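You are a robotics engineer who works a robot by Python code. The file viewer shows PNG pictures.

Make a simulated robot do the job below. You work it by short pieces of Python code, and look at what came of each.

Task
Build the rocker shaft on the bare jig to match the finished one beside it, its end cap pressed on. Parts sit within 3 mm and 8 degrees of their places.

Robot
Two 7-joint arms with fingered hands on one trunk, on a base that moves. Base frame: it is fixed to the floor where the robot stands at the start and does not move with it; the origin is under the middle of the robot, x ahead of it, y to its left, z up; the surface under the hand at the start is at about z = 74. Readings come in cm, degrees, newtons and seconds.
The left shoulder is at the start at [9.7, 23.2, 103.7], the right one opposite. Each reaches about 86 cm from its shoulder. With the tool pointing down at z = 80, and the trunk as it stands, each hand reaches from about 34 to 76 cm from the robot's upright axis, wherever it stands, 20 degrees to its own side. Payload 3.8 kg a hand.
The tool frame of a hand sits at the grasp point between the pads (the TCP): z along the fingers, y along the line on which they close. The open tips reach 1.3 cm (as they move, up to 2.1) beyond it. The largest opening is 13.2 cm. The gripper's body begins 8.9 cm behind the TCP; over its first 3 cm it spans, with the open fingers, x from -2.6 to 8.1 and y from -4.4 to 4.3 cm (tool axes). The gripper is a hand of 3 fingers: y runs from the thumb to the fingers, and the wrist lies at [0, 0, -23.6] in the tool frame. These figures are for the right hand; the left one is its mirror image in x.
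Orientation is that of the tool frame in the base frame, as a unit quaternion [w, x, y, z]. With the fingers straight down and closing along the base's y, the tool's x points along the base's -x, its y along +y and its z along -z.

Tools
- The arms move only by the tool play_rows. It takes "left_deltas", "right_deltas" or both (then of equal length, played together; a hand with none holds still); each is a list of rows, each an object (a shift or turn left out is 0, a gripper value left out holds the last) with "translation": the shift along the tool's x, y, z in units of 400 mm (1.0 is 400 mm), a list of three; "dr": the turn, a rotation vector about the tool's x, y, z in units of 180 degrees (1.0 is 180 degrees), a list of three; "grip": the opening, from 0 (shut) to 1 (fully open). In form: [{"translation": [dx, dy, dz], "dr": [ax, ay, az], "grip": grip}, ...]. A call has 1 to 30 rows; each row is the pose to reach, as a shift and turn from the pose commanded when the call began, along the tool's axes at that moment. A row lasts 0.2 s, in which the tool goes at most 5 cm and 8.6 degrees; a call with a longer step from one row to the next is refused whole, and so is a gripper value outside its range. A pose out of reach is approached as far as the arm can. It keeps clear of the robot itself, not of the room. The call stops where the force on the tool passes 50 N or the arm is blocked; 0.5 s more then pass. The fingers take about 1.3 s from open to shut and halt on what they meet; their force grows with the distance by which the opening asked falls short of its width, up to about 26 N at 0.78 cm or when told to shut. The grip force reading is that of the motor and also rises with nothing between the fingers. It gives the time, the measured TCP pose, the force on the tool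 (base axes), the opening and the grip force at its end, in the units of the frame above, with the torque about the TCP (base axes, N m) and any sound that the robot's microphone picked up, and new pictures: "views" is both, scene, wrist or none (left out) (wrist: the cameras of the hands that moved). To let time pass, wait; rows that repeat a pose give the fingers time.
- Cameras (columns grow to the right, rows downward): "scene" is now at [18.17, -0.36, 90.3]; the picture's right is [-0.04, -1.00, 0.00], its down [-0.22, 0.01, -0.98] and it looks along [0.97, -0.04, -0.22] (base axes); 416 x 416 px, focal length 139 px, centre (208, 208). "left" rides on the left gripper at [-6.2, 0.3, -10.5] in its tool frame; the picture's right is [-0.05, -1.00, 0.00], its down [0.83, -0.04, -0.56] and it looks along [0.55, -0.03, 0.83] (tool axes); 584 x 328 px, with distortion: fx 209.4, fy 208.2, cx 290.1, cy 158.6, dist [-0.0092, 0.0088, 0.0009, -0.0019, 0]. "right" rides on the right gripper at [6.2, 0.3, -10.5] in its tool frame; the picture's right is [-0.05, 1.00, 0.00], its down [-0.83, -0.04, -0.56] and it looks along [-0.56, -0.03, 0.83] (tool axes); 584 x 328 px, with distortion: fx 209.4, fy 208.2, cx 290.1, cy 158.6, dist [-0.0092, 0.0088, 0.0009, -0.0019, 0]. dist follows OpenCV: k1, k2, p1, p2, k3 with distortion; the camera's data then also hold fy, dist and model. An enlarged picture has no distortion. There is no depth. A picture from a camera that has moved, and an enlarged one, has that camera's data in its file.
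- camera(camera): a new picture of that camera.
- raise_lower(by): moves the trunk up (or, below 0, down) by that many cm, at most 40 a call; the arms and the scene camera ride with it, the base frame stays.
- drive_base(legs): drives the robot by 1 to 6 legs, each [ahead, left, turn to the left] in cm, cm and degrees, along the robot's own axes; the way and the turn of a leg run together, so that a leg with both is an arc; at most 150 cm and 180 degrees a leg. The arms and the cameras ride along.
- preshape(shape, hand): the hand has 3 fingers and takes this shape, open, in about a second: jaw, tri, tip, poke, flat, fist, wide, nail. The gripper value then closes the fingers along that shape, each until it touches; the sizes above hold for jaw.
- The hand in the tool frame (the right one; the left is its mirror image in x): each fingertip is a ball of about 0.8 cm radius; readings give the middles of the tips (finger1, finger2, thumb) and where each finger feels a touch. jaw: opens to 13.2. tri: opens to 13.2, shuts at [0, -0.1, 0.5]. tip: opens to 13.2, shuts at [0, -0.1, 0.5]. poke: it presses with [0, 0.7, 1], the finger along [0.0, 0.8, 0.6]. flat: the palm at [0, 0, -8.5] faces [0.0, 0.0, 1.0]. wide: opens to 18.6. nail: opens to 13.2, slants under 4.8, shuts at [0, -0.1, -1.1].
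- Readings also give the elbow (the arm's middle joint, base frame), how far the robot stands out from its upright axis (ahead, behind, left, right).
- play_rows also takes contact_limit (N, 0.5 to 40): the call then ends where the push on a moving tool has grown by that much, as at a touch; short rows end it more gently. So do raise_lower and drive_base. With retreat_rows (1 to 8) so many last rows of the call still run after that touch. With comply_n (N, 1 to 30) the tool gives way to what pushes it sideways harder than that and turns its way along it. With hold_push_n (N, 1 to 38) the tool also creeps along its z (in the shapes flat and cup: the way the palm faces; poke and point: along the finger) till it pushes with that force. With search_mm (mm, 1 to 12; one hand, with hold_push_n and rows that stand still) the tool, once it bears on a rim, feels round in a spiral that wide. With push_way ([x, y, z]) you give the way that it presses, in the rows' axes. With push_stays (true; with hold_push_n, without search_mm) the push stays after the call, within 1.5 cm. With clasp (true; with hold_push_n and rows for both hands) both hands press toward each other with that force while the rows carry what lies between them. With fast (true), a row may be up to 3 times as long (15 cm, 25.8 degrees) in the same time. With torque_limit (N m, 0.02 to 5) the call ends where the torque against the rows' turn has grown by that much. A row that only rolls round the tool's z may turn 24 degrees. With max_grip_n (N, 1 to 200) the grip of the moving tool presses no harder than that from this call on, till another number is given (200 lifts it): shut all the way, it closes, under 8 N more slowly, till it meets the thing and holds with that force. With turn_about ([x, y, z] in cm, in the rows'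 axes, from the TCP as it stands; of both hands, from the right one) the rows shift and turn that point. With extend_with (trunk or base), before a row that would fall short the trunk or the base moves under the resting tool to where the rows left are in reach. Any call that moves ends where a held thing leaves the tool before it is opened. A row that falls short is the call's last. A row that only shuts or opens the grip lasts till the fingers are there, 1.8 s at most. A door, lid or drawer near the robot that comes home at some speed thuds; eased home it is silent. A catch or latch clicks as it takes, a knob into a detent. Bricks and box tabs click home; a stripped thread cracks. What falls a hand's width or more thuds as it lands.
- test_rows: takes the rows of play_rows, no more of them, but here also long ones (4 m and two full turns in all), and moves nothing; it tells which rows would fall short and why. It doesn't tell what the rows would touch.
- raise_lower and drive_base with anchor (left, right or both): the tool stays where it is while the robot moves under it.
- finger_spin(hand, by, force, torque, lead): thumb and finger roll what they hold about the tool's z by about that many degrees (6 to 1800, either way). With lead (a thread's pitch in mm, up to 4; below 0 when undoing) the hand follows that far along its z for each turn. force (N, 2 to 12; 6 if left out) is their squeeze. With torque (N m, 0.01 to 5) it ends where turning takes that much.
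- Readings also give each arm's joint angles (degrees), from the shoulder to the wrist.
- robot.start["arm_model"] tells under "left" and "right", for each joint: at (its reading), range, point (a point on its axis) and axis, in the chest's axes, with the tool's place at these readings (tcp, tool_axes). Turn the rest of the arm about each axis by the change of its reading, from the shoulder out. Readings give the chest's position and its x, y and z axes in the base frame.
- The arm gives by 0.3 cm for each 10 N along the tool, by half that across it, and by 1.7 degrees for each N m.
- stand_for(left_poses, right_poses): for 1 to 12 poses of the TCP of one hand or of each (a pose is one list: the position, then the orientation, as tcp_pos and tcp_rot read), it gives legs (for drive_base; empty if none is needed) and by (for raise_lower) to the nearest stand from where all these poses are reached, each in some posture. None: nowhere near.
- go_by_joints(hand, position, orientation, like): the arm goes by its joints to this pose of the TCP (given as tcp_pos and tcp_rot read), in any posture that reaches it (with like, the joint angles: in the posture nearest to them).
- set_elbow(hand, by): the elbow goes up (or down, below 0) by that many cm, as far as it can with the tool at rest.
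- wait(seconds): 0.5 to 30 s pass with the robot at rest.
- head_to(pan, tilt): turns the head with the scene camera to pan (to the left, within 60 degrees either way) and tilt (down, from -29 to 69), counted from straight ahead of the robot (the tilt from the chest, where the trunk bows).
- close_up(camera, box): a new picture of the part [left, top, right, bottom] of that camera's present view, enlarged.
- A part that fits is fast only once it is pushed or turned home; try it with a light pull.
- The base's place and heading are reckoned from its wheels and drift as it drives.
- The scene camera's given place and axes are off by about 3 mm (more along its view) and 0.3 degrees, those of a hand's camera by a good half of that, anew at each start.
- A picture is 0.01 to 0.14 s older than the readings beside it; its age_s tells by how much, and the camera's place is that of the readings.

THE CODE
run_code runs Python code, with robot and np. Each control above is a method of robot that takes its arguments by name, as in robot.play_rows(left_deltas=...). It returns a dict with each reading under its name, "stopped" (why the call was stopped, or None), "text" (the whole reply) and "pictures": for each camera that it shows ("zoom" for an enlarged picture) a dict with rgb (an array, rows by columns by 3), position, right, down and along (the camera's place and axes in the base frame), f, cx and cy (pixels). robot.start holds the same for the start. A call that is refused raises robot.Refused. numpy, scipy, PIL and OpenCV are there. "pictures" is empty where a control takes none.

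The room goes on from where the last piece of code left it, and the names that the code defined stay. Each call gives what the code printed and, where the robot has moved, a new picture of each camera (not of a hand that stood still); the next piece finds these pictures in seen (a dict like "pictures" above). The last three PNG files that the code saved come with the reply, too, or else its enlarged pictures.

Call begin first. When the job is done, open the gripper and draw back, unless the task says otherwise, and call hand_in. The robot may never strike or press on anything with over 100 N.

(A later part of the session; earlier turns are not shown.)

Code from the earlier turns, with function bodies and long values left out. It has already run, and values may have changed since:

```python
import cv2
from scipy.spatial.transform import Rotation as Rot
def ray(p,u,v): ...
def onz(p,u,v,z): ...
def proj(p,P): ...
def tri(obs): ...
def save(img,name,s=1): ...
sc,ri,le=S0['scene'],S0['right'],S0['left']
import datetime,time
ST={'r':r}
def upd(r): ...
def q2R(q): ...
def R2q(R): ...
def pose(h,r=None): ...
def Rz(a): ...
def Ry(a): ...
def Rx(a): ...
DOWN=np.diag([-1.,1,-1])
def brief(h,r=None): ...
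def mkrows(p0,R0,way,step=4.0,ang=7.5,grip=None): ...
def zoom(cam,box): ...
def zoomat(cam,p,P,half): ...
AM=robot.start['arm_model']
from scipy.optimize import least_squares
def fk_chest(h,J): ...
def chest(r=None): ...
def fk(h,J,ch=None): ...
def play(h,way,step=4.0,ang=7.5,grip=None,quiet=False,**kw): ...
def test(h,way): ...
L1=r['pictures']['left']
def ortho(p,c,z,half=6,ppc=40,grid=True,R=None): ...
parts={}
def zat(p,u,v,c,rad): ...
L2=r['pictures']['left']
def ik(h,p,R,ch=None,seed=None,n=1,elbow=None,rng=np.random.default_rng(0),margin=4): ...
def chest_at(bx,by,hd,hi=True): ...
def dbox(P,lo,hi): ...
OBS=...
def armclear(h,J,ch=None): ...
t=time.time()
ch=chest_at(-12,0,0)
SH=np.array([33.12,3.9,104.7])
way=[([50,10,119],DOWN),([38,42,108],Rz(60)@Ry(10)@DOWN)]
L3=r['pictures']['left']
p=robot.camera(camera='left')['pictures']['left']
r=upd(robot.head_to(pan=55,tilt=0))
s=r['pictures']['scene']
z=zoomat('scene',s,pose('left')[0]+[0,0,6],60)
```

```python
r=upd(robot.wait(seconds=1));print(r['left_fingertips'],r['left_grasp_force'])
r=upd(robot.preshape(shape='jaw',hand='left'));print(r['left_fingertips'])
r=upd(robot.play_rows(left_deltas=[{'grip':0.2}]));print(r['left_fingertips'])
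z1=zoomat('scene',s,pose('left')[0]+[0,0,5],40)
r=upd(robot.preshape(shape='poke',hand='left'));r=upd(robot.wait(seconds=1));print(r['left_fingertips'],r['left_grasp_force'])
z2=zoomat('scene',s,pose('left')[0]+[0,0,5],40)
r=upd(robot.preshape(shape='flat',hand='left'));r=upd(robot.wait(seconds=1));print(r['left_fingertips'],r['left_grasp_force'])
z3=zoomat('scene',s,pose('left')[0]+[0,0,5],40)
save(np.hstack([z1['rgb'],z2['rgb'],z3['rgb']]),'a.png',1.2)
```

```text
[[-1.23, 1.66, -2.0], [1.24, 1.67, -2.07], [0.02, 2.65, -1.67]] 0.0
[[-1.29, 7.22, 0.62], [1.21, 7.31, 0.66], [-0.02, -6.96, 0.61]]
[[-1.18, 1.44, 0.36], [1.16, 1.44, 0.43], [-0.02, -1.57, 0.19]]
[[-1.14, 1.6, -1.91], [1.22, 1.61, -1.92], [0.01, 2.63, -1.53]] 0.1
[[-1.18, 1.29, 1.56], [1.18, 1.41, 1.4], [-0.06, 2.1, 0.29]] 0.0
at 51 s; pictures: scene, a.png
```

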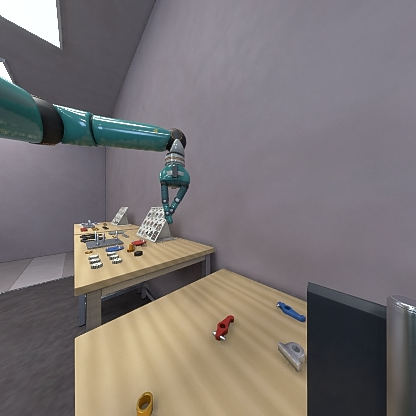

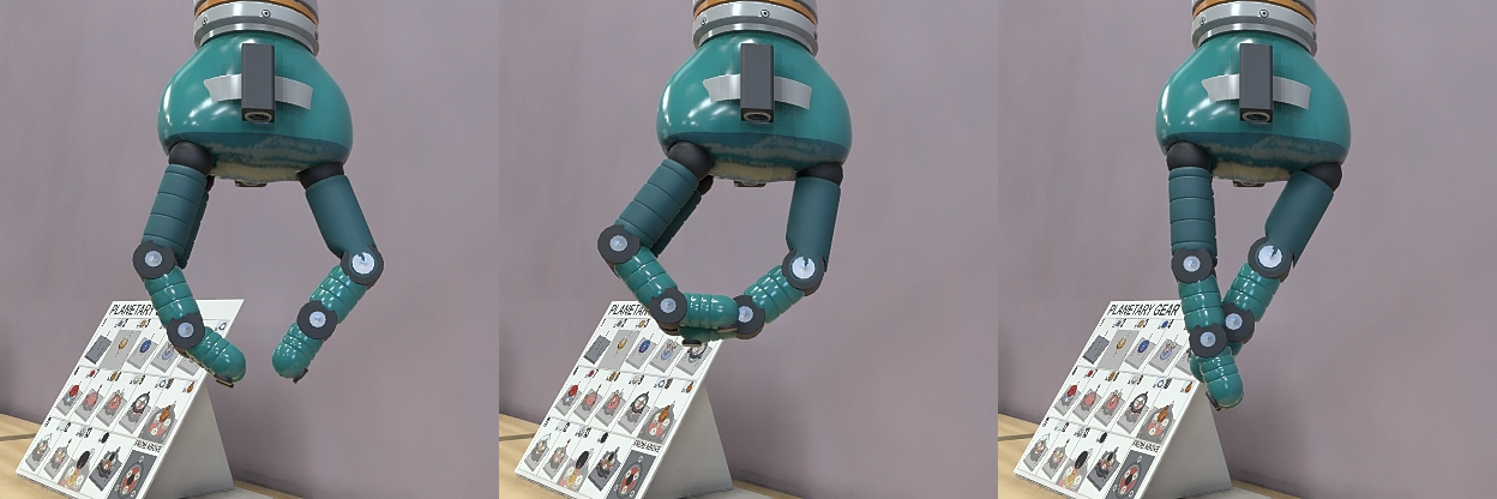

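```python
r=upd(robot.preshape(shape='jaw',hand='left'))
def elbow_circle(h,W,ch):
    c,C=ch;sg=1 if h=='left' else -1
    S=C@np.array([3.3,sg*23.3,2.5])+c
    a,b=32.6,30.0;D=np.linalg.norm(W-S)
    if D>a+b-0.8: return S,D,None
    n=(W-S)/D;t=(a*a-b*b+D*D)/(2*D);rad=np.sqrt(a*a-t*t)
    up=np.array([0,0,1.])-n*n[2];up/=np.linalg.norm(up);out=np.cross(up,n)*sg
    return S,D,{ph:S+n*t+rad*(np.cos(np.radians(ph))*up+np.sin(np.radians(ph))*out) for ph in (0,30,60,90)}
def quick(h,P,bx,by,hd,hi):
    W=np.array([P[0],P[1],74.5+23.6]);S,D,E=elbow_circle(h,W,chest_at(bx,by,hd,hi))
    if E is None: return 'D %.0f far'%D
    s='D %.0f '%D
    for ph,e in E.items():
        segs=[(S,e,6),(e,W,5)]
        s+=' %d:%.0f'%(ph,min(dbox(a+(b-a)*np.linspace(0,1,15)[:,None],*OBS[k]).min()-rad for a,b,rad in segs for k in ('jig','sample')))
    return s
for n in ('blue3','ped4','red3','blue4'):
    for st in [(0,0,0,True),(0,0,0,False),(0,15,-25,True),(0,15,-25,0.5),(0,15,-25,False),(0,25,-45,0.5),(0,25,-45,False),(0,10,-45,0.5)]:
        print(n,st,quick('left',parts[n],*st))
for n in ('brassL','ped3','ped2','red2','green1','cap'):
    for st in [(0,-20,0,False),(0,-30,25,0.5),(0,-30,25,False),(0,-35,45,0.5),(0,-35,45,False)]:
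        print(n,st,quick('right',parts[n],*st))
```

```text
blue3 (0, 0, 0, True) D 58  0:0 30:1 60:-0 90:-1
blue3 (0, 0, 0, False) D 48  0:1 30:2 60:4 90:4
blue3 (0, 15, -25, True) D 56  0:3 30:4 60:4 90:4
blue3 (0, 15, -25, 0.5) D 51  0:3 30:5 60:7 90:7
blue3 (0, 15, -25, False) D 46  0:3 30:6 60:8 90:8
blue3 (0, 25, -45, 0.5) D 49  0:4 30:7 60:8 90:8
blue3 (0, 25, -45, False) D 45  0:4 30:7 60:8 90:8
blue3 (0, 10, -45, 0.5) D 40  0:6 30:8 60:8 90:8
ped4 (0, 0, 0, True) D 59  0:6 30:8 60:9 90:10
ped4 (0, 0, 0, False) D 48  0:7 30:11 60:13 90:13
ped4 (0, 15, -25, True) D 53  0:11 30:13 60:14 90:14
ped4 (0, 15, -25, 0.5) D 47  0:11 30:14 60:15 90:15
ped4 (0, 15, -25, False) D 42  0:11 30:14 60:15 90:15
ped4 (0, 25, -45, 0.5) D 44  0:12 30:15 60:15 90:15
ped4 (0, 25, -45, False) D 39  0:12 30:15 60:15 90:15
ped4 (0, 10, -45, 0.5) D 39  0:9 30:11 60:11 90:11
red3 (0, 0, 0, True) D 73 far
red3 (0, 0, 0, False) D 63 far
red3 (0, 15, -25, True) D 69 far
red3 (0, 15, -25, 0.5) D 63 far
red3 (0, 15, -25, False) D 59  0:5 30:8 60:11 90:11
red3 (0, 25, -45, 0.5) D 61  0:8 30:11 60:11 90:11
red3 (0, 25, -45, False) D 56  0:8 30:11 60:11 90:11
red3 (0, 10, -45, 0.5) D 54  0:6 30:8 60:8 90:8
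blue4 (0, 0, 0, True) D 72 far
blue4 (0, 0, 0, False) D 62 far
blue4 (0, 15, -25, True) D 64 far
blue4 (0, 15, -25, 0.5) D 58  0:15 30:18 60:20 90:20
blue4 (0, 15, -25, False) D 54  0:14 30:17 60:19 90:19
blue4 (0, 25, -45, 0.5) D 54  0:18 30:22 60:23 90:23
blue4 (0, 25, -45, False) D 50  0:16 30:19 60:20 90:20
blue4 (0, 10, -45, 0.5) D 52  0:9 30:10 60:11 90:11
brassL (0, -20, 0, False) D 68 far
brassL (0, -30, 25, 0.5) D 67 far
brassL (0, -30, 25, False) D 62 far
brassL (0, -35, 45, 0.5) D 61  0:-5 30:-5 60:-5 90:-5
brassL (0, -35, 45, False) D 57  0:-5 30:-5 60:-3 90:-3
ped3 (0, -20, 0, False) D 69 far
ped3 (0, -30, 25, 0.5) D 66 far
ped3 (0, -30, 25, False) D 61  0:4 30:5 60:6 90:6
ped3 (0, -35, 45, 0.5) D 60  0:4 30:6 60:7 90:7
ped3 (0, -35, 45, False) D 56  0:4 30:7 60:8 90:8
ped2 (0, -20, 0, False) D 67 far
ped2 (0, -30, 25, 0.5) D 62 far
ped2 (0, -30, 25, False) D 58  0:15 30:17 60:18 90:18
ped2 (0, -35, 45, 0.5) D 57  0:15 30:17 60:18 90:18
ped2 (0, -35, 45, False) D 53  0:14 30:18 60:18 90:19
red2 (0, -20, 0, False) D 55  0:12 30:12 60:12 90:12
red2 (0, -30, 25, 0.5) D 51  0:12 30:12 60:12 90:12
red2 (0, -30, 25, False) D 46  0:12 30:12 60:12 90:12
red2 (0, -35, 45, 0.5) D 46  0:12 30:12 60:12 90:12
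red2 (0, -35, 45, False) D 41  0:12 30:12 60:12 90:12
green1 (0, -20, 0, False) D 53  0:21 30:22 60:22 90:22
green1 (0, -30, 25, 0.5) D 48  0:22 30:22 60:22 90:22
green1 (0, -30, 25, False) D 44  0:21 30:22 60:22 90:22
green1 (0, -35, 45, 0.5) D 43  0:22 30:22 60:22 90:22
green1 (0, -35, 45, False) D 39  0:21 30:22 60:22 90:22
cap (0, -20, 0, False) D 47  0:2 30:2 60:2 90:2
cap (0, -30, 25, 0.5) D 44  0:2 30:2 60:2 90:2
cap (0, -30, 25, False) D 39  0:2 30:2 60:2 90:2
cap (0, -35, 45, 0.5) D 39  0:2 30:2 60:2 90:2
cap (0, -35, 45, False) D 34  0:2 30:2 60:2 90:2
at 52 s; pictures: scene, left
```

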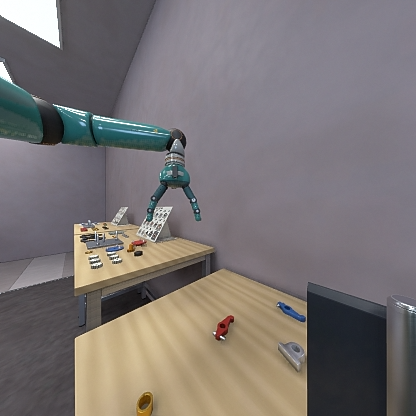

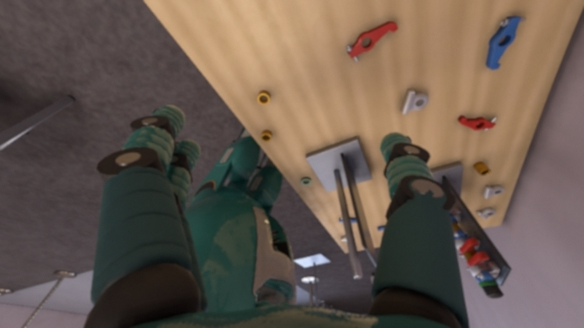

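```python
print('pole foot',onz(le,513,253,0),'rail',onz(le,70,230,0),onz(le,92,236,0),'table leg',onz(le,223,239,0))
r=upd(robot.preshape(shape='wide',hand='left'))
way=[([22,52,104],Rz(80)@Ry(15)@DOWN)]
print(test('left',way))
r=play('left',way,views='wrist')
L4=r['pictures']['left'];print(L4['position'],L4['along'])
def drawpts(p,P,col=(255,0,0),s=2.5,img=None,lines=False):
    img=cv2.resize(p['rgb'],None,fx=s,fy=s,interpolation=cv2.INTER_CUBIC) if img is None else img
    uv=proj(p,P)*s
    if lines: cv2.polylines(img,[np.round(uv*8).astype(np.int32)],False,col,1,cv2.LINE_AA,3)
    else:
        for u,v in uv: cv2.circle(img,(int(round(u*8)),int(round(v*8))),12,col,-1,cv2.LINE_AA,3)
    return img
img=None
th=np.linspace(0,2*np.pi,60)
for zz,col in ((74,(255,0,0)),(60,(255,255,0))):
    img=drawpts(L4,np.stack([17*np.cos(th),17*np.sin(th),zz+0*th],1),col,img=img,lines=True)
save(img,'a.png')
```

```text
pole foot [-112.89 -209.98    0.  ] rail [-99.06 181.03   0.  ] [-106.6   167.07    0.  ] table leg [-105.73   56.48    0.  ]
every row is in reach
left fingertips at the last pose, as now bent (base frame): [[12.2, 55.4, 105.0], [11.9, 53.2, 105.6], [32.1, 50.9, 105.5]]
left t 54.2 pos [ 21.95  51.93 103.78] x [-0.17 -0.95  0.26] z [-0.05 -0.25 -0.97] F [-1.1, 0.1, 0.1] w 18.58 gf 0.0 J [93.5, 132.0, -92.6, 110.1, -58.9, 87.7, -15.3] stop None
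[ 23.27  60.54 112.37] [-0.1  -0.74 -0.66]
at 54 s; pictures: scene, left, a.png
```

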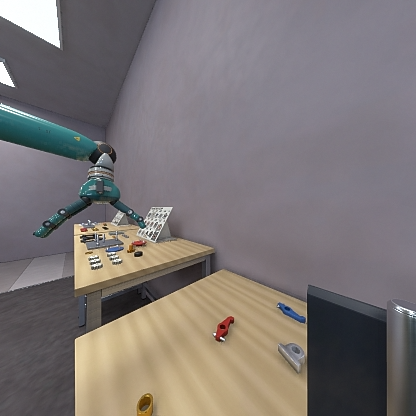

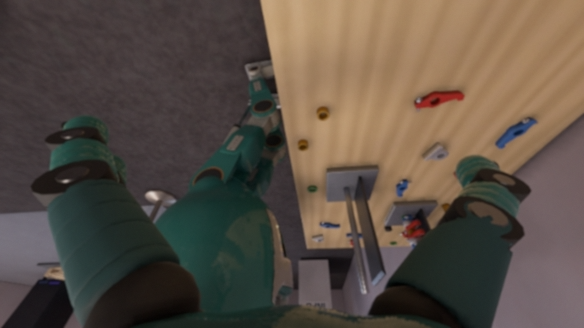

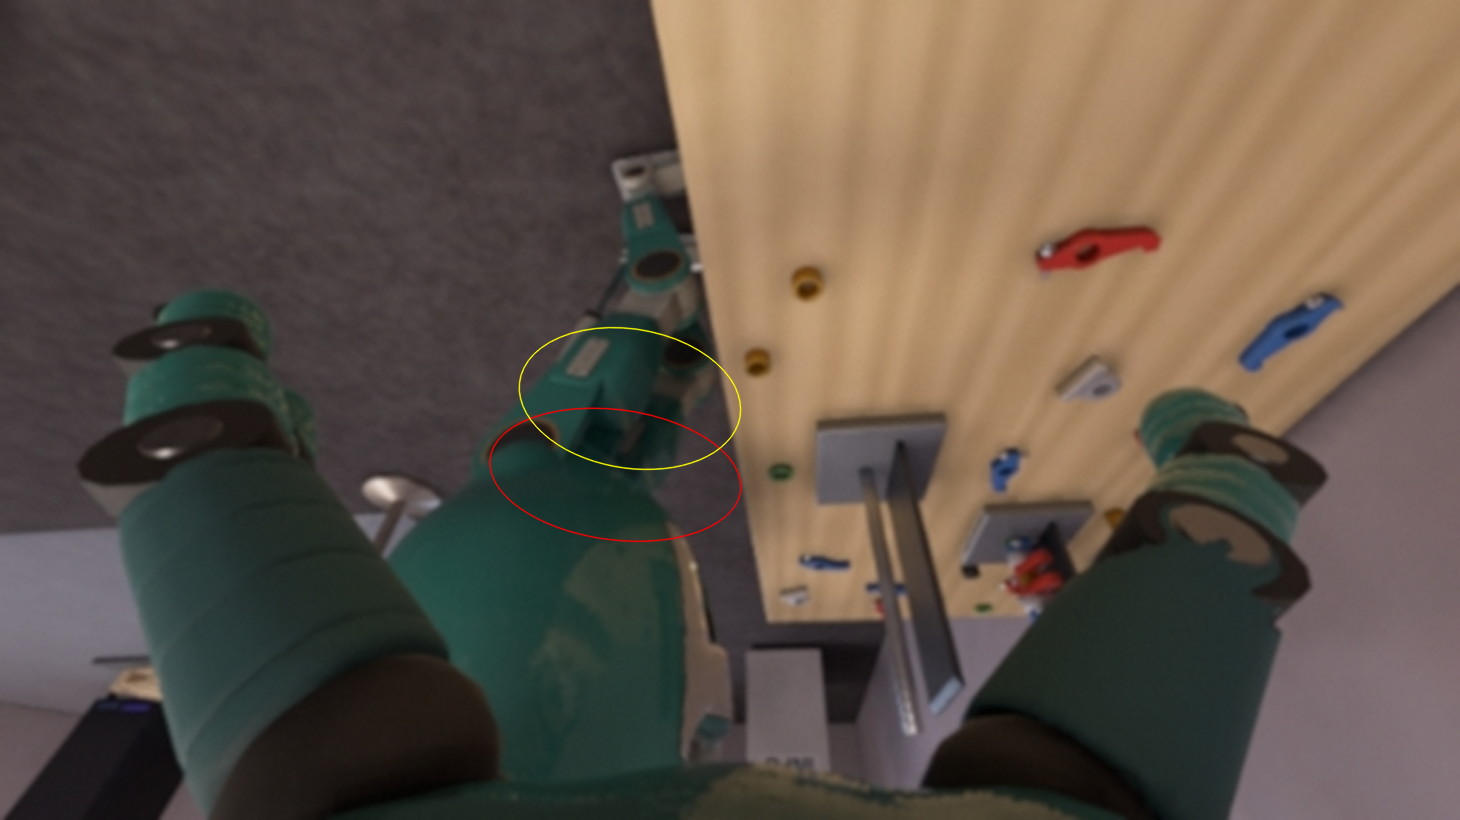

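```python
from scipy.optimize import minimize
def arc(r,a0,a1,n=12): 
    a=np.radians(np.linspace(a0,a1,n));return [(r*np.cos(t),r*np.sin(t)) for t in a]
RK=np.array(arc(1.6,-45,45)+[(0.57,3.43),(-0.57,3.43)]+arc(1.6,135,225)+[(-0.11,-4.61),(0.64,-5.28),(1.63,-5.2),(1.63,-4.33),(0.945,-3.91)])
PD=np.array(arc(1.8,90,270,24)+[(1.66,-1.8),(2.05,-2.68),(2.83,-2.68),(2.83,2.68),(2.05,2.68),(1.66,1.8)])
def circ(r): return np.array(arc(r,0,350,36))
SHAPE={'blue':(RK,1.4,0.93),'red':(RK*[1,-1],1.4,0.93),'ped':(PD,1.8,0.93),'brass':(circ(1.3),1.8,0.93),'brassL':(circ(1.3),3.2,0.93),'green':(circ(1.75),0.8,0.93),'cap':(circ(1.55),1.8,0)}
def kind(n): return n if n in SHAPE else n.rstrip('0123456789')
def sg(x): return 1/(1+np.exp(-np.clip(x,-30,30)))
def probmap(rgb,k):
    f=cv2.GaussianBlur(rgb.astype(np.float32),(0,0),0.8)+4;R,G,B=f[...,0],f[...,1],f[...,2];S=R+G+B
    teal=sg(((G-R)/S-0.05)/0.01)*sg(((G-B)/S+0.035)/0.01)*sg((0.10-(G-B)/S)/0.01)
    if k=='blue': p=sg(((B-R)/S-0.03)/0.03)*(1-teal)
    elif k=='red': p=sg(((R-G)/S-0.19)/0.025)
    elif k=='ped': p=sg((0.095-(R-B)/S)/0.012)*(1-teal)
    elif k.startswith('brass'): p=sg((0.185-B/S)/0.012)
    elif k=='green': p=sg(((G-R)/S-0.02)/0.025)*(1-teal)
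    else: p=sg((230-S)/20)*(1-teal)
    w=1-cv2.dilate(teal,np.ones((5,5)))*(1-p)
    return p,w
def outline(k,x,y,yaw,z):
    poly,th,hr=SHAPE[k];P=poly@Rz(yaw)[:2,:2].T+[x,y]
    return np.c_[P,np.full(len(P),z)],np.c_[circ(max(hr,1e-3))+[x,y],np.full(36,z)]
def sil(p,k,x,y,yaw,z0):
    H,W=p['rgb'].shape[:2];th=SHAPE[k][1];m=np.zeros((H,W),np.uint8)
    for z in np.linspace(z0,z0+th,7):
        a,b=outline(k,x,y,yaw,z);t=np.zeros((H,W),np.uint8)
        cv2.fillPoly(t,[np.round((proj(p,a)-0.5)*16).astype(np.int32)],255,cv2.LINE_AA,4)
        if SHAPE[k][2]: cv2.fillPoly(t,[np.round((proj(p,b)-0.5)*16).astype(np.int32)],0,cv2.LINE_AA,4)
        m=np.maximum(m,t)
    return m.astype(np.float32)/255
def fit(p,k,x,y,yaw,z0=74.0,search=True):
    pr,w=probmap(p['rgb'],k);rnd=k not in('blue','red','ped')
    def cost(v): return float((w*(sil(p,k,v[0],v[1],v[2]*15 if not rnd else 0,z0)-pr)**2).sum())
    v=np.array([x,y,(yaw or 0)/15.])
    if search:
        c=[]
        for a in ([v[2]] if (rnd or yaw is not None) else np.arange(0,24,1.0)):
            for dx in (-1,0,1):
                for dy in (-1,0,1): c.append((cost([x+dx,y+dy,a]),(x+dx,y+dy,a)))
        v=np.array(min(c)[1])
    for s in (0.5,0.1):
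        o=minimize(cost,v,method='Nelder-Mead',options=dict(initial_simplex=np.vstack([v,v+s*np.eye(3)]),xatol=0.004,fatol=1,maxfev=160));v=o.x
    m=sil(p,k,v[0],v[1],v[2]*15 if not rnd else 0,z0)
    q=float((w*m*pr).sum()/((w*m).sum()+1))
    return np.array([v[0],v[1],0 if rnd else (v[2]*15+180)%360-180]),q
def overlay(p,k,v,z0,s=1.5,img=None):
    th=SHAPE[k][1];a,b=outline(k,*v,z0+th);c,_=outline(k,*v,z0)
    img=drawpts(p,np.vstack([a,a[:1]]),(255,255,0),s,img,True);img=drawpts(p,np.vstack([b,b[:1]]),(255,255,0),s,img,True)
    return img
POS={}
ims=[];t=time.time()
for n in ('blue4','red3','ped4','blue3','red4','brassL','ped3','ped2'):
    v,q=fit(L1,kind(n),parts[n][0],parts[n][1],None);POS[n]=v;print(n,v,round(q,2))
for n in ('red2','blue2','blue1','green1','cap','green2'):
    v,q=fit(L2,kind(n),parts[n][0],parts[n][1],None);POS[n]=v;print(n,v,round(q,2))
for n in ('red1','ped1'):
    v,q=fit(ri,kind(n),parts[n][0],parts[n][1],None);POS[n]=v;print(n,v,round(q,2))
for n in ('brass1','brass2'):
    v,q=fit(L3,kind(n),parts[n][0],parts[n][1],None);POS[n]=v;print(n,v,round(q,2))
print(time.time()-t)
img=None
for n,v in POS.items(): img=overlay(L2,kind(n),v,74,2.5,img)
save(img,'a.png')
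r=upd(robot.preshape(shape='jaw',hand='left'))
r=play('left',[([38,36,114],Rz(20)@DOWN)],grip=0.5)
```

```text
blue4 [ 71.14  22.49 -20.61] 0.75
red3 [69.26  2.97 62.62] 0.83
ped4 [ 56.49  16.22 155.13] 0.88
blue3 [51.33  0.76 -5.24] 0.68
red4 [ 49.32  33.24 -76.37] 0.68
brassL [ 70.25 -14.24   0.  ] 0.51
ped3 [ 76.2  -29.11 177.59] 0.79
ped2 [  75.69  -43.53 -151.69] 0.75
red2 [  64.2   -41.28 -138.1 ] 0.75
blue2 [  41.93  -40.05 -115.33] 0.69
blue1 [ 27.59 -26.97  65.63] 0.67
green1 [ 60.95 -52.71   0.  ] 0.58
cap [ 54.12 -32.07   0.  ] 0.68
green2 [22.49  1.89  0.  ] 0.31
red1 [  41.04  -49.46 -158.31] 0.86
ped1 [ 24.16 -41.93 108.88] 0.84
brass1 [21.02 22.62  0.  ] 0.51
brass2 [26.08 32.06  0.  ] 0.49
41.29671263694763
left t 57.6 pos [ 37.95  36.39 114.29] x [-0.94 -0.35 -0.  ] z [ 0.  0. -1.] F [-0.3, 0.1, 0.4] w 6.57 gf 0.1 J [105.6, 95.1, -73.9, 107.6, -66.6, 101.7, -31.3] stop None
at 58 s; pictures: scene, left, a.png
```

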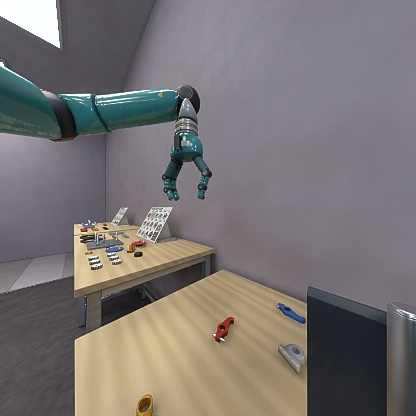

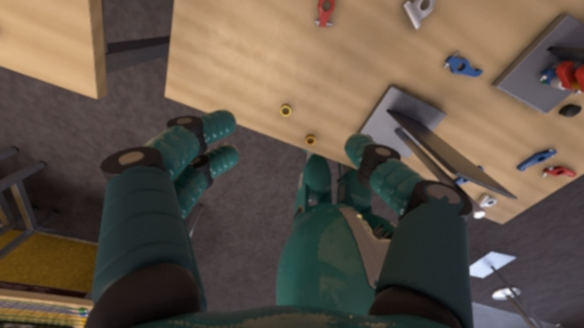

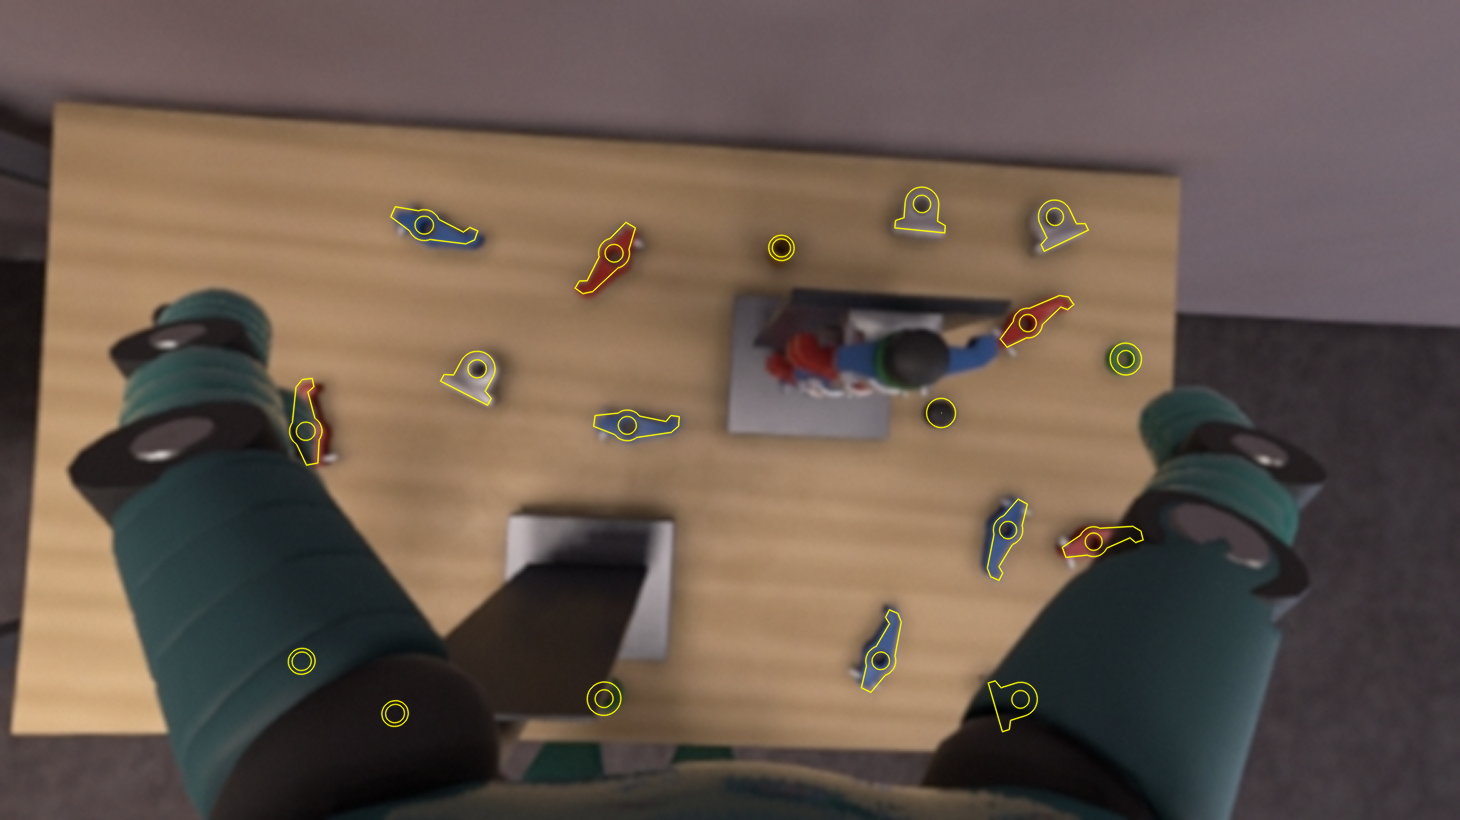

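```python
def base(): return np.array(ST['r']['robot x, y, heading'],float)
def goto_base(x,y,hd,turn_first=False):
    b=base();legs=[];dh=(hd-b[2]+180)%360-180
    d=Rz(-(hd if turn_first else b[2]))[:2,:2]@(np.array([x,y])-b[:2])
    tl=[[float(d[0]),float(d[1]),0.0]] if np.linalg.norm(d)>0.5 else []
    tr=[[0.0,0.0,float(dh)]] if abs(dh)>0.5 else []
    legs=tr+tl if turn_first else tl+tr
    if legs:
        r=upd(robot.drive_base(legs=legs));print('base',r['robot x, y, heading'],r['stopped'],[l for l in r['text'].split('\n') if 'sound' in l or 'hear' in l])
goto_base(-2,14,-40)
brief('left');brief('right')
print(ST['r']['text'][:300])
r=upd(robot.head_to(pan=35,tilt=20))
```

```text
base [-1.72, 13.81, -39.6] None []
left t 61.2 pos [ 50.45  17.83 114.4 ] x [-0.94  0.33  0.  ] z [ 0.  0. -1.] F [0.3, 0.0, -0.6] w 6.57 gf 0.0 J [105.6, 95.1, -73.9, 107.6, -66.6, 101.8, -31.2] stop None
right t 61.2 pos [  6.   -22.15 127.06] x [-0.77  0.64  0.  ] z [ 0.    0.01 -1.  ] F [-0.7, -0.7, 0.3] w 1.34 gf 0.1 J [3.7, 146.6, 38.0, 102.0, -29.0, 95.2, 129.5] stop None
time: 61.2
left_tcp_pos: [50.45, 17.83, 114.4]
left_tcp_rot: [0.0, 0.167, 0.986, 0.0]
left_wrist_force: [0.3, 0.0, -0.6]
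left_torque: [0.02, -0.02, 0.02]
left_grip_width: 6.57
left_grasp_force: 0.0
left_shape: jaw
left_fingertips: [[-1.2, 3.99, 0.58], [1.23, 4.09, 0.51], [0.01, -4.19, 0.46]]
left_jo
at 62 s; pictures: scene, right, left
```

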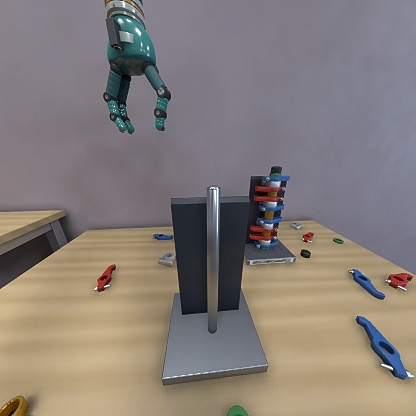

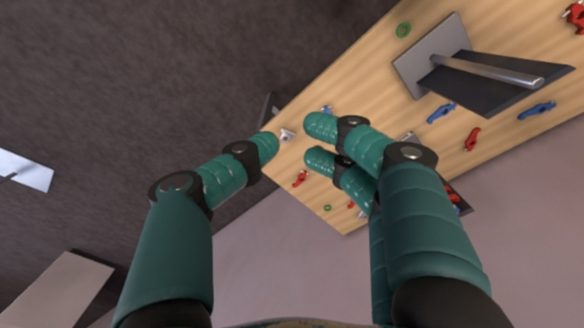

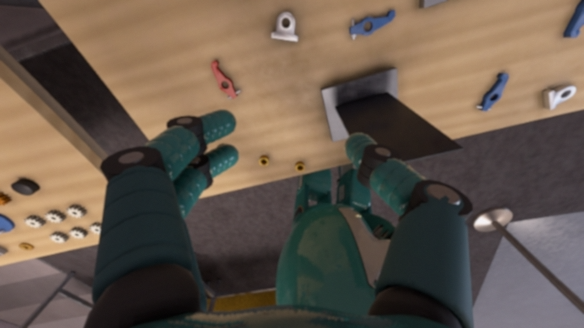

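```python
def yaw_of(R): return float(np.degrees(np.arctan2(-R[0,1],R[1,1])))
def J(h): return np.array(ST['r'][h+'_joint angles'],float)
def yawway(h,pos,yaw,tilt=np.eye(3),dy=None):
    p0,R0=pose(h);y0=yaw_of(R0);d=(yaw-y0+180)%360-180;s=1 if h=='left' else -1
    if dy is None:
        c=[dd for dd in (d,d-360,d+360) if abs(J(h)[6]+s*dd)<160]
        d=min(c,key=abs) if c else min((d,d-360,d+360),key=lambda dd:abs(J(h)[6]+s*dd))
    else: d=dy
    n=int(abs(d)//80)+1;pos=np.array(pos,float)
    return [(p0+(pos-p0)*i/n,Rz(y0+d*i/n)@DOWN@(tilt if i==n else np.eye(3))) for i in range(1,n+1)]
def predict(h,way,step=5,ang=15):
    """follow the way with minimal joint motion; least clearances"""
    pa,Ra=pose(h);q=J(h);worst={}
    for pb,Rb in way:
        pb=np.array(pb,float);rv=Rot.from_matrix(Ra.T@Rb).as_rotvec()
        n=max(1,int(np.ceil(max(np.linalg.norm(pb-pa)/step,np.degrees(np.linalg.norm(rv))/ang))))
        for i in range(1,n+1):
            s=ik(h,pa+(pb-pa)*i/n,Ra@Rot.from_rotvec(rv*i/n).as_matrix(),seed=q,margin=0.5)
            if not s: return 'unreachable',q
            q=s[0]
            for k,v in armclear(h,q).items(): worst[k]=min(worst.get(k,99),v)
        pa,Ra=pb,Rb
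    return worst,q.round()
def to(h,pos,yaw,chk=True,**kw):
    way=yawway(h,pos,yaw,dy=kw.pop('dy',None))
    if chk:
        t=test(h,way)
        if not t.startswith('every row'): print('NOT MOVED:',t);raise RuntimeError('reach')
    r=play(h,way,quiet=True,**kw)
    if r['stopped']: raise RuntimeError('stopped '+str(r['stopped']))
    return r
def status(h):
    p,R=pose(h);r=ST['r']
    print(h,p,'yaw %.1f'%yaw_of(R),'F',r[h+'_wrist_force'],'w',r[h+'_grip_width'],'gf',r[h+'_grasp_force'],'J',J(h).round(),'clear',armclear(h,J(h)))
def cam(h): return robot.camera(camera=h)['pictures'][h]
def look(h,n,half=55,z0=None,free=False):
    k=kind(n);v=POS[n];z0=ZT[h] if z0 is None else z0
    p=cam(h);z=zoomat(h,p,[v[0],v[1],z0+0.7],half)
    v,q=fit(z,k,v[0],v[1],None if free else v[2],z0);POS[n]=v
    print(n,v,'q %.2f'%q)
    return overlay(z,k,v,z0,1.3)
ZT={'left':74.0,'right':74.0}
v=POS['ped4'];g=v[2]-90
to('left',[v[0],v[1]+2,108],g,grip=0.58)
print(predict('left',[([v[0],v[1],82],Rz(g)@DOWN)]))
to('left',[v[0],v[1],95],g);status('left')
to('left',[v[0],v[1],82],g);status('left')
save(look('left','ped4'),'a.png')
```

```text
({'jig': np.float64(14.4), 'sample': np.float64(22.7), 'table': np.float64(14.5)}, array([ 77.,  79., -92.,  97., -88.,  60.,  49.]))
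left [56.55 16.45 95.19] yaw 64.9 F [-0.9, -0.2, -0.3] w 7.64 gf 0.1 J [ 91.  89. -89. 103. -80.  75.  47.] clear {'jig': np.float64(14.9), 'sample': np.float64(23.6), 'table': np.float64(27.6)}
left [56.55 16.23 81.95] yaw 65.3 F [0.1, -0.3, 0.0] w 7.64 gf 0.1 J [ 78.  80. -93.  98. -88.  60.  49.] clear {'jig': np.float64(14.4), 'sample': np.float64(22.7), 'table': np.float64(14.3)}
ped4 [ 56.29  16.79 157.57] q 0.86
at 68 s; pictures: scene, left, a.png
```

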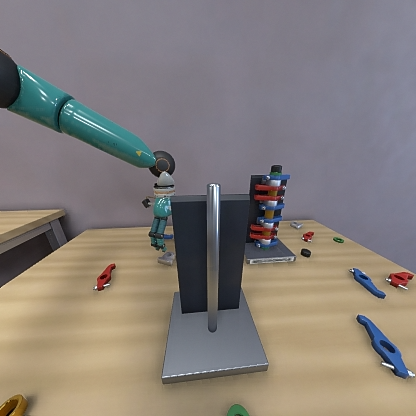

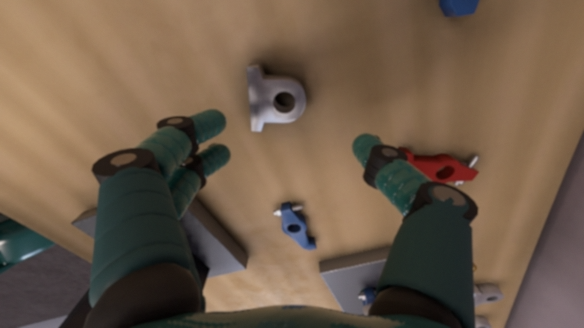

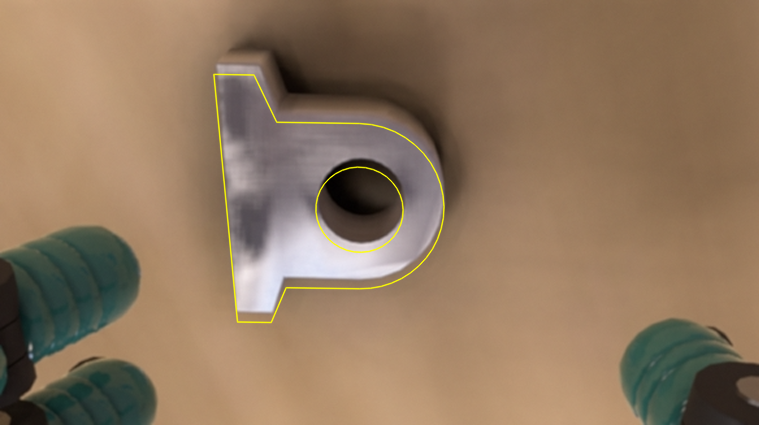

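```python
from scipy.ndimage import map_coordinates
def dense(poly,ds=0.12):
    P=[];N=[]
    for a,b in zip(poly,np.roll(poly,-1,0)):
        L=np.linalg.norm(b-a)
        if L<1e-6: continue
        n=max(1,int(round(L/ds)))
        for t in (np.arange(n)+.5)/n: P.append(a+(b-a)*t);N.append([(b-a)[1]/L,-(b-a)[0]/L])
    return np.array(P),np.array(N)
def edgeimg(p,sig):
    f=np.log(p['rgb'].astype(np.float32)+25)
    return cv2.GaussianBlur(f,(0,0),sig)
def samp(img,uv):
    return cv2.remap(img,(uv[:,0]-0.5).astype(np.float32)[None],(uv[:,1]-0.5).astype(np.float32)[None],cv2.INTER_LINEAR,borderMode=cv2.BORDER_REPLICATE)[0]
def edgescore(p,img,P3,N3,d,w=None,cap=0.35):
    a=proj(p,P3);n=proj(p,P3+0.02*N3)-a;n/=np.linalg.norm(n,axis=1)[:,None]+1e-9
    e=np.linalg.norm(samp(img,a+d*n)-samp(img,a-d*n),axis=1)
    e=np.tanh(e/cap)
    if w is not None: e=e*samp(w,a)
    return e
def refine(p,k,v,z0,rng=0.4,ra=6):
    poly,th,hr=SHAPE[k];rnd=k not in('blue','red','ped')
    P,N=dense(poly);W=np.ones(len(P))
    if hr:
        P2,N2=dense(circ(hr),0.08);P=np.vstack([P,P2]);N=np.vstack([N,N2]);W=np.r_[W,np.full(len(P2),2.0)]
    _,w=probmap(p['rgb'],k)
    def sc(u,img,d):
        R=Rz(u[2]*15)[:2,:2]
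        return -float((W*edgescore(p,img,np.c_[P@R.T+u[:2],np.full(len(P),z0+th)],np.c_[N@R.T,np.zeros(len(P))],d,w)).sum()/W.sum())
    img=edgeimg(p,2.0);u0=np.array([v[0],v[1],v[2]/15])
    c=[(sc(u0+[dx,dy,da/15],img,2.5),tuple(u0+[dx,dy,da/15])) for dx in np.arange(-rng,rng+.01,0.08) for dy in np.arange(-rng,rng+.01,0.08) for da in ([0] if rnd else np.arange(-ra,ra+.1,2))]
    u=np.array(min(c)[1]);img=edgeimg(p,1.2)
    o=minimize(lambda u:sc(u,img,1.5),u,method='Nelder-Mead',options=dict(initial_simplex=np.vstack([u,u+0.04*np.eye(3)]),xatol=0.002,fatol=1e-4));u=o.x
    return np.array([u[0],u[1],0 if rnd else (u[2]*15+180)%360-180]),-o.fun
LAST={}
def look(h,n,half=55,z0=None,free=False):
    k=kind(n);v=POS[n];z0=ZT[h] if z0 is None else z0
    p=cam(h);z=zoomat(h,p,[v[0],v[1],z0+0.7],half)
    v,q=fit(z,k,v[0],v[1],None if free else v[2],z0)
    v2,q2=refine(z,k,v,z0);POS[n]=v2;LAST['z']=z
    print(n,v,'q %.2f'%q,'->',v2,'e %.2f'%q2)
    return overlay(z,k,v2,z0,1.3)
t=time.time();a=look('left','ped4');print(time.time()-t)
b=ortho(LAST['z'],POS['ped4'],75.8,half=4,ppc=80)
save(a,'a.png');save(b,'b.png')
```

```text
ped4 [ 56.29  16.77 157.35] q 0.86 -> [ 56.4   16.97 156.79] e 0.85
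4.450188636779785
at 68 s; pictures: a.png, b.png
```

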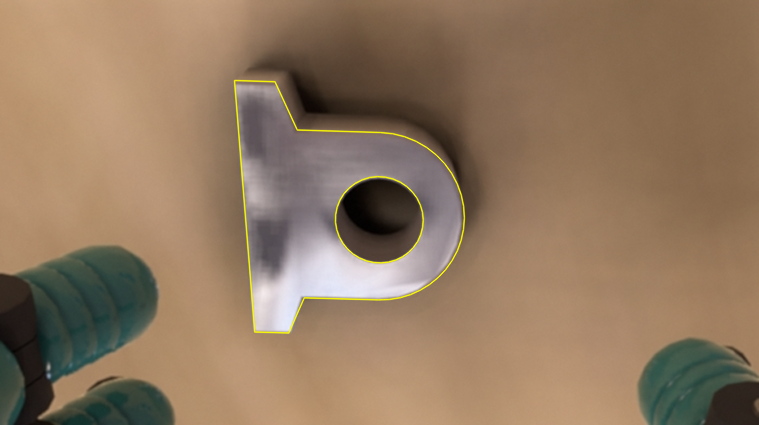

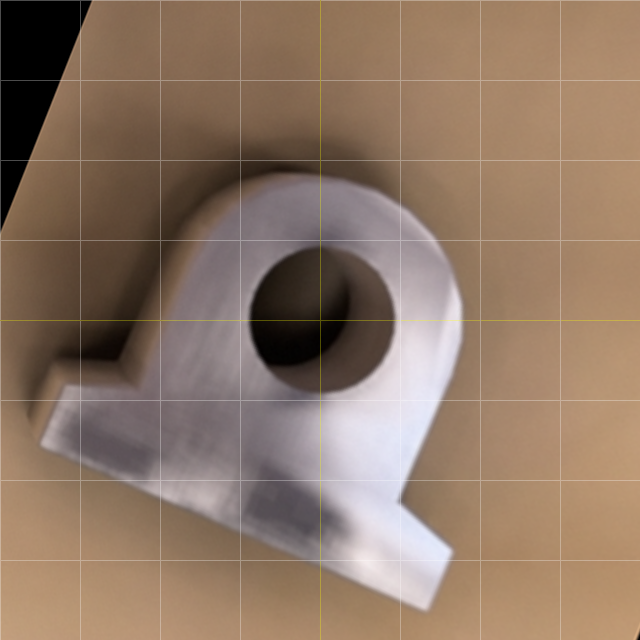

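```python
def gpos(n,z,flip=False):
    v=POS[n];off=0.5 if kind(n)=='ped' else 0.0
    return np.array([v[0]+off*np.cos(np.radians(v[2])),v[1]+off*np.sin(np.radians(v[2])),z])
def grip(h,g,n=1,**kw):
    return upd(robot.play_rows(**{h+'_deltas':[{'grip':float(g)}]*n},**kw))
g=POS['ped4'][2]-90
to('left',gpos('ped4',78.5),g,grip=0.47)
to('left',gpos('ped4',76.2),g,step=1.0);status('left');print(ST['r']['left_fingertips'])
r=play('left',[(gpos('ped4',74.6),Rz(g)@DOWN)],step=0.1,contact_limit=2.0)
print(r['text'][:900])
```

```text
left [56.07 17.07 76.16] yaw 66.7 F [-0.2, 0.6, 0.5] w 6.14 gf 0.2 J [ 73.  75. -96.  94. -91.  53.  51.] clear {'jig': np.float64(14.2), 'sample': np.float64(23.6), 'table': np.float64(8.6)}
[[-1.25, 3.91, 0.52], [1.12, 3.92, 0.49], [0.09, -3.95, 0.38]]
left t 71.8 pos [55.9  17.1  75.36] x [-0.39 -0.92 -0.  ] z [ 0.  0. -1.] F [0.4, 0.2, 0.2] w 6.15 gf 0.0 J [71.9, 74.6, -95.9, 93.2, -91.7, 52.5, 51.2] stop stopped in row 10 (left hand): the force on the tool changed by as much as was asked; the commanded pose now lies on the row's line, as far along as the tool got
time: 71.8
left_tcp_pos: [55.9, 17.1, 75.36]
left_tcp_rot: [0.001, -0.55, 0.835, 0.0]
left_wrist_force: [0.4, 0.2, 0.2]
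left_torque: [0.03, 0.01, 0.03]
left_grip_width: 6.15
left_grasp_force: 0.0
left_shape: jaw
left_fingertips: [[-1.25, 3.91, 0.52], [1.12, 3.92, 0.49], [0.09, -3.95, 0.38]]
left_joint angles: [71.9, 74.6, -95.9, 93.2, -91.7, 52.5, 51.2]
left_elbow: [46.65, 38.9, 117.4]
right_tcp_pos: [6.08, -22.13, 126.94]
right_tcp_rot: [-0.001, 0.34, 0.941, 0.002]
right_wrist_force: [0.7, -0.2, 0.7]
right_torque: [-0.01, 0.0, 0.02]
right_grip_width: 1.34
right_grasp_force: 0.0
right_shape: jaw
right_fingertips: [[1.18, 1.56, 0.52], [-1.19, 1.55, 0.47], [0.05, -1.65, 0.34]]
right_joint angles: [4.0, 146.6, 38.1, 102.0, -28.9, 95.4, 129.6]
right_elbow: [-23.28, -20.69, 145.34]
left joints allow a turn about the tool's z of: [220.0, -120.0]
trunk travel left (down, up): [-47.6, 0.6]
robot
at 72 s; pictures: scene, left
```

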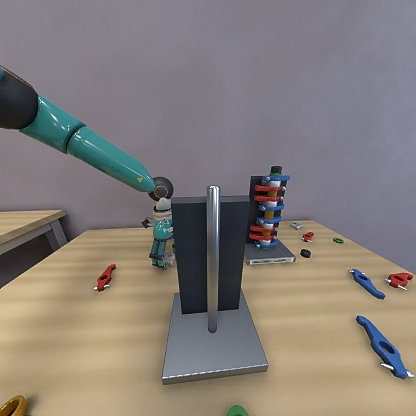

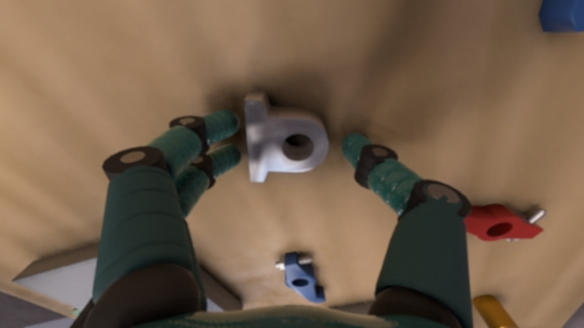

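```python
ZT={'left':74.05,'right':74.05}
to('left',gpos('ped4',75.52),g)
r=grip('left',0.0,max_grip_n=8);status('left');print(r['left_fingertips']);print([l for l in r['text'].split('\n') if 'touch' in l])
p,R=pose('left');zg=p[2]
to('left',p+[0,0,4],g,step=1.0);status('left');print(ST['r']['left_fingertips'])
def inhand(h,n,zoff,guess=None,half=62):
    """zoff: TCP height above the part's bottom"""
    k=kind(n);p,R=pose(h);off=-0.5 if k=='ped' else 0
    c=p+R@np.array([0,off,0]) if guess is None else p+R@np.array([guess[0],guess[1],0])
    psi=yaw_of(R)+90 if guess is None else yaw_of(R)+guess[2]
    z0=p[2]-zoff
    z=zoomat(h,cam(h),[c[0],c[1],z0+SHAPE[k][1]],half)
    v,q=refine(z,k,[c[0],c[1],psi],z0,rng=0.48,ra=8);LAST['z']=z
    loc=R.T@(np.array([v[0],v[1],z0+SHAPE[k][1]/2])-p)
    out=np.array([loc[0],loc[1],(v[2]-yaw_of(R)+180)%360-180])
    print('in hand',n,out,'e %.2f'%q)
    return out,overlay(z,k,v,z0,1.3)
ih,a=inhand('left','ped4',zg-74.05);save(a,'a.png')
```

```text
left [55.93 17.03 75.55] yaw 66.7 F [-0.2, -0.6, 0.0] w 4.24 gf 8.4 J [ 72.  75. -96.  93. -92.  52.  51.] clear {'jig': np.float64(14.2), 'sample': np.float64(23.7), 'table': np.float64(8.1)}
[[-1.16, 3.06, 0.47], [1.2, 2.85, 0.52], [0.01, -3.01, 0.43]]
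['left_touch: [[-1.22, 2.39, 0.45], [1.11, 2.32, 0.52], [-0.24, -2.34, 0.45]]']
left [56.03 17.08 79.6 ] yaw 66.6 F [0.2, -0.3, 0.6] w 4.21 gf 8.4 J [ 75.  79. -94.  97. -89.  57.  50.] clear {'jig': np.float64(14.5), 'sample': np.float64(23.7), 'table': np.float64(11.9)}
[[-1.16, 3.06, 0.47], [1.2, 2.85, 0.52], [0.01, -3.01, 0.43]]
in hand ped4 [-0.25 -0.63 90.5 ] e 0.55
at 75 s; pictures: scene, left, a.png
```

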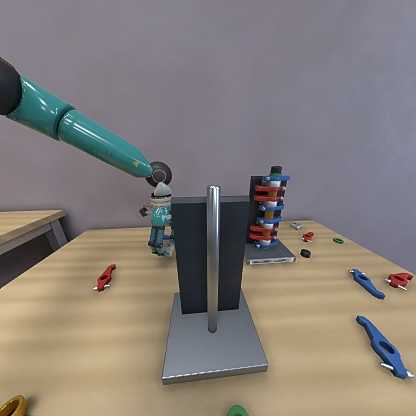

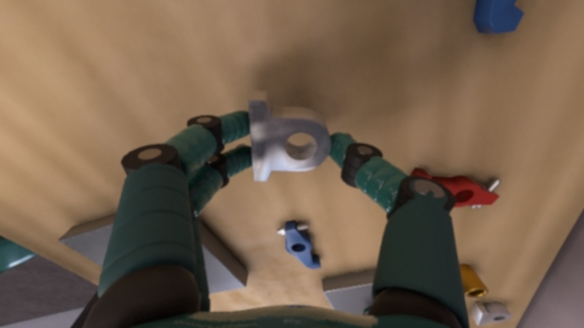

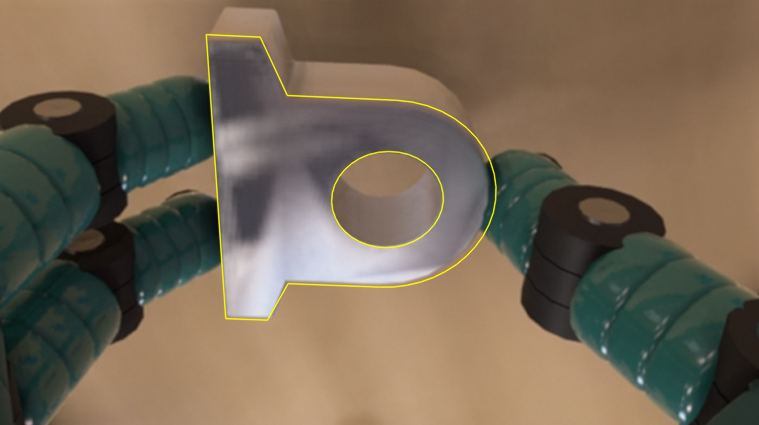

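```python
def place(h,n,xy,psi,zg,ih,opening,zc=83,dy=None):
    g=psi-ih[2];R=Rz(g)@DOWN;c=np.array([xy[0],xy[1],0])-R@np.array([ih[0],ih[1],0])
    p,_=pose(h)
    if p[2]<zc-0.5: to(h,[p[0],p[1],zc],yaw_of(_))
    to(h,[c[0],c[1],zc],g,dy=dy,step=3.0);status(h)
    to(h,[c[0],c[1],zg+0.6],g,step=2.0)
    r=play(h,[([c[0],c[1],zg-0.15],R)],step=0.12,contact_limit=2.0,quiet=True) 
    print('set down at',pose(h)[0][2],'picked at',zg)
    grip(h,opening/13.2)
    to(h,[c[0],c[1],82],g,step=2.0)
    POS[n]=np.array([xy[0],xy[1],psi])
    return look(h,n)
way=yawway('left',[37,31,83],0);print(test('left',way),predict('left',way))
a=place('left','ped4',(37,31),90,zg,ih,6.2);save(a,'a.png')
```

```text
every row is in reach
left fingertips at the last pose, as now bent (base frame): [[38.1, 34.0, 82.4], [35.7, 33.9, 82.4], [36.9, 28.0, 82.5]] ({'jig': np.float64(11.3), 'sample': np.float64(26.5), 'table': np.float64(12.8)}, array([  99.,  109., -137.,  143., -120.,   50.,    8.]))
left [36.72 31.67 82.99] yaw -0.6 F [0.6, 0.3, -1.1] w 4.21 gf 8.2 J [ -27.   87.    6.  142. -113.   73.   -5.] clear {'jig': np.float64(16.6), 'sample': np.float64(41.9), 'table': np.float64(15.5)}
left t 83.9 pos [36.81 31.7  75.53] x [-1.    0.01 -0.  ] z [ 0. -0. -1.] F [0.2, -0.2, 0.4] w 4.21 gf 8.5 J [-17.1, 77.3, -13.5, 134.1, -125.9, 71.1, -7.3] stop stopped in row 9 (left hand): the force on the tool changed by as much as was asked; the commanded pose now lies on the row's line, as far along as the tool got
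set down at 75.53 picked at 75.55
ped4 [36.6  31.12 90.52] q 0.84 -> [36.86 31.11 90.2 ] e 0.84
at 86 s; pictures: scene, left, a.png
```

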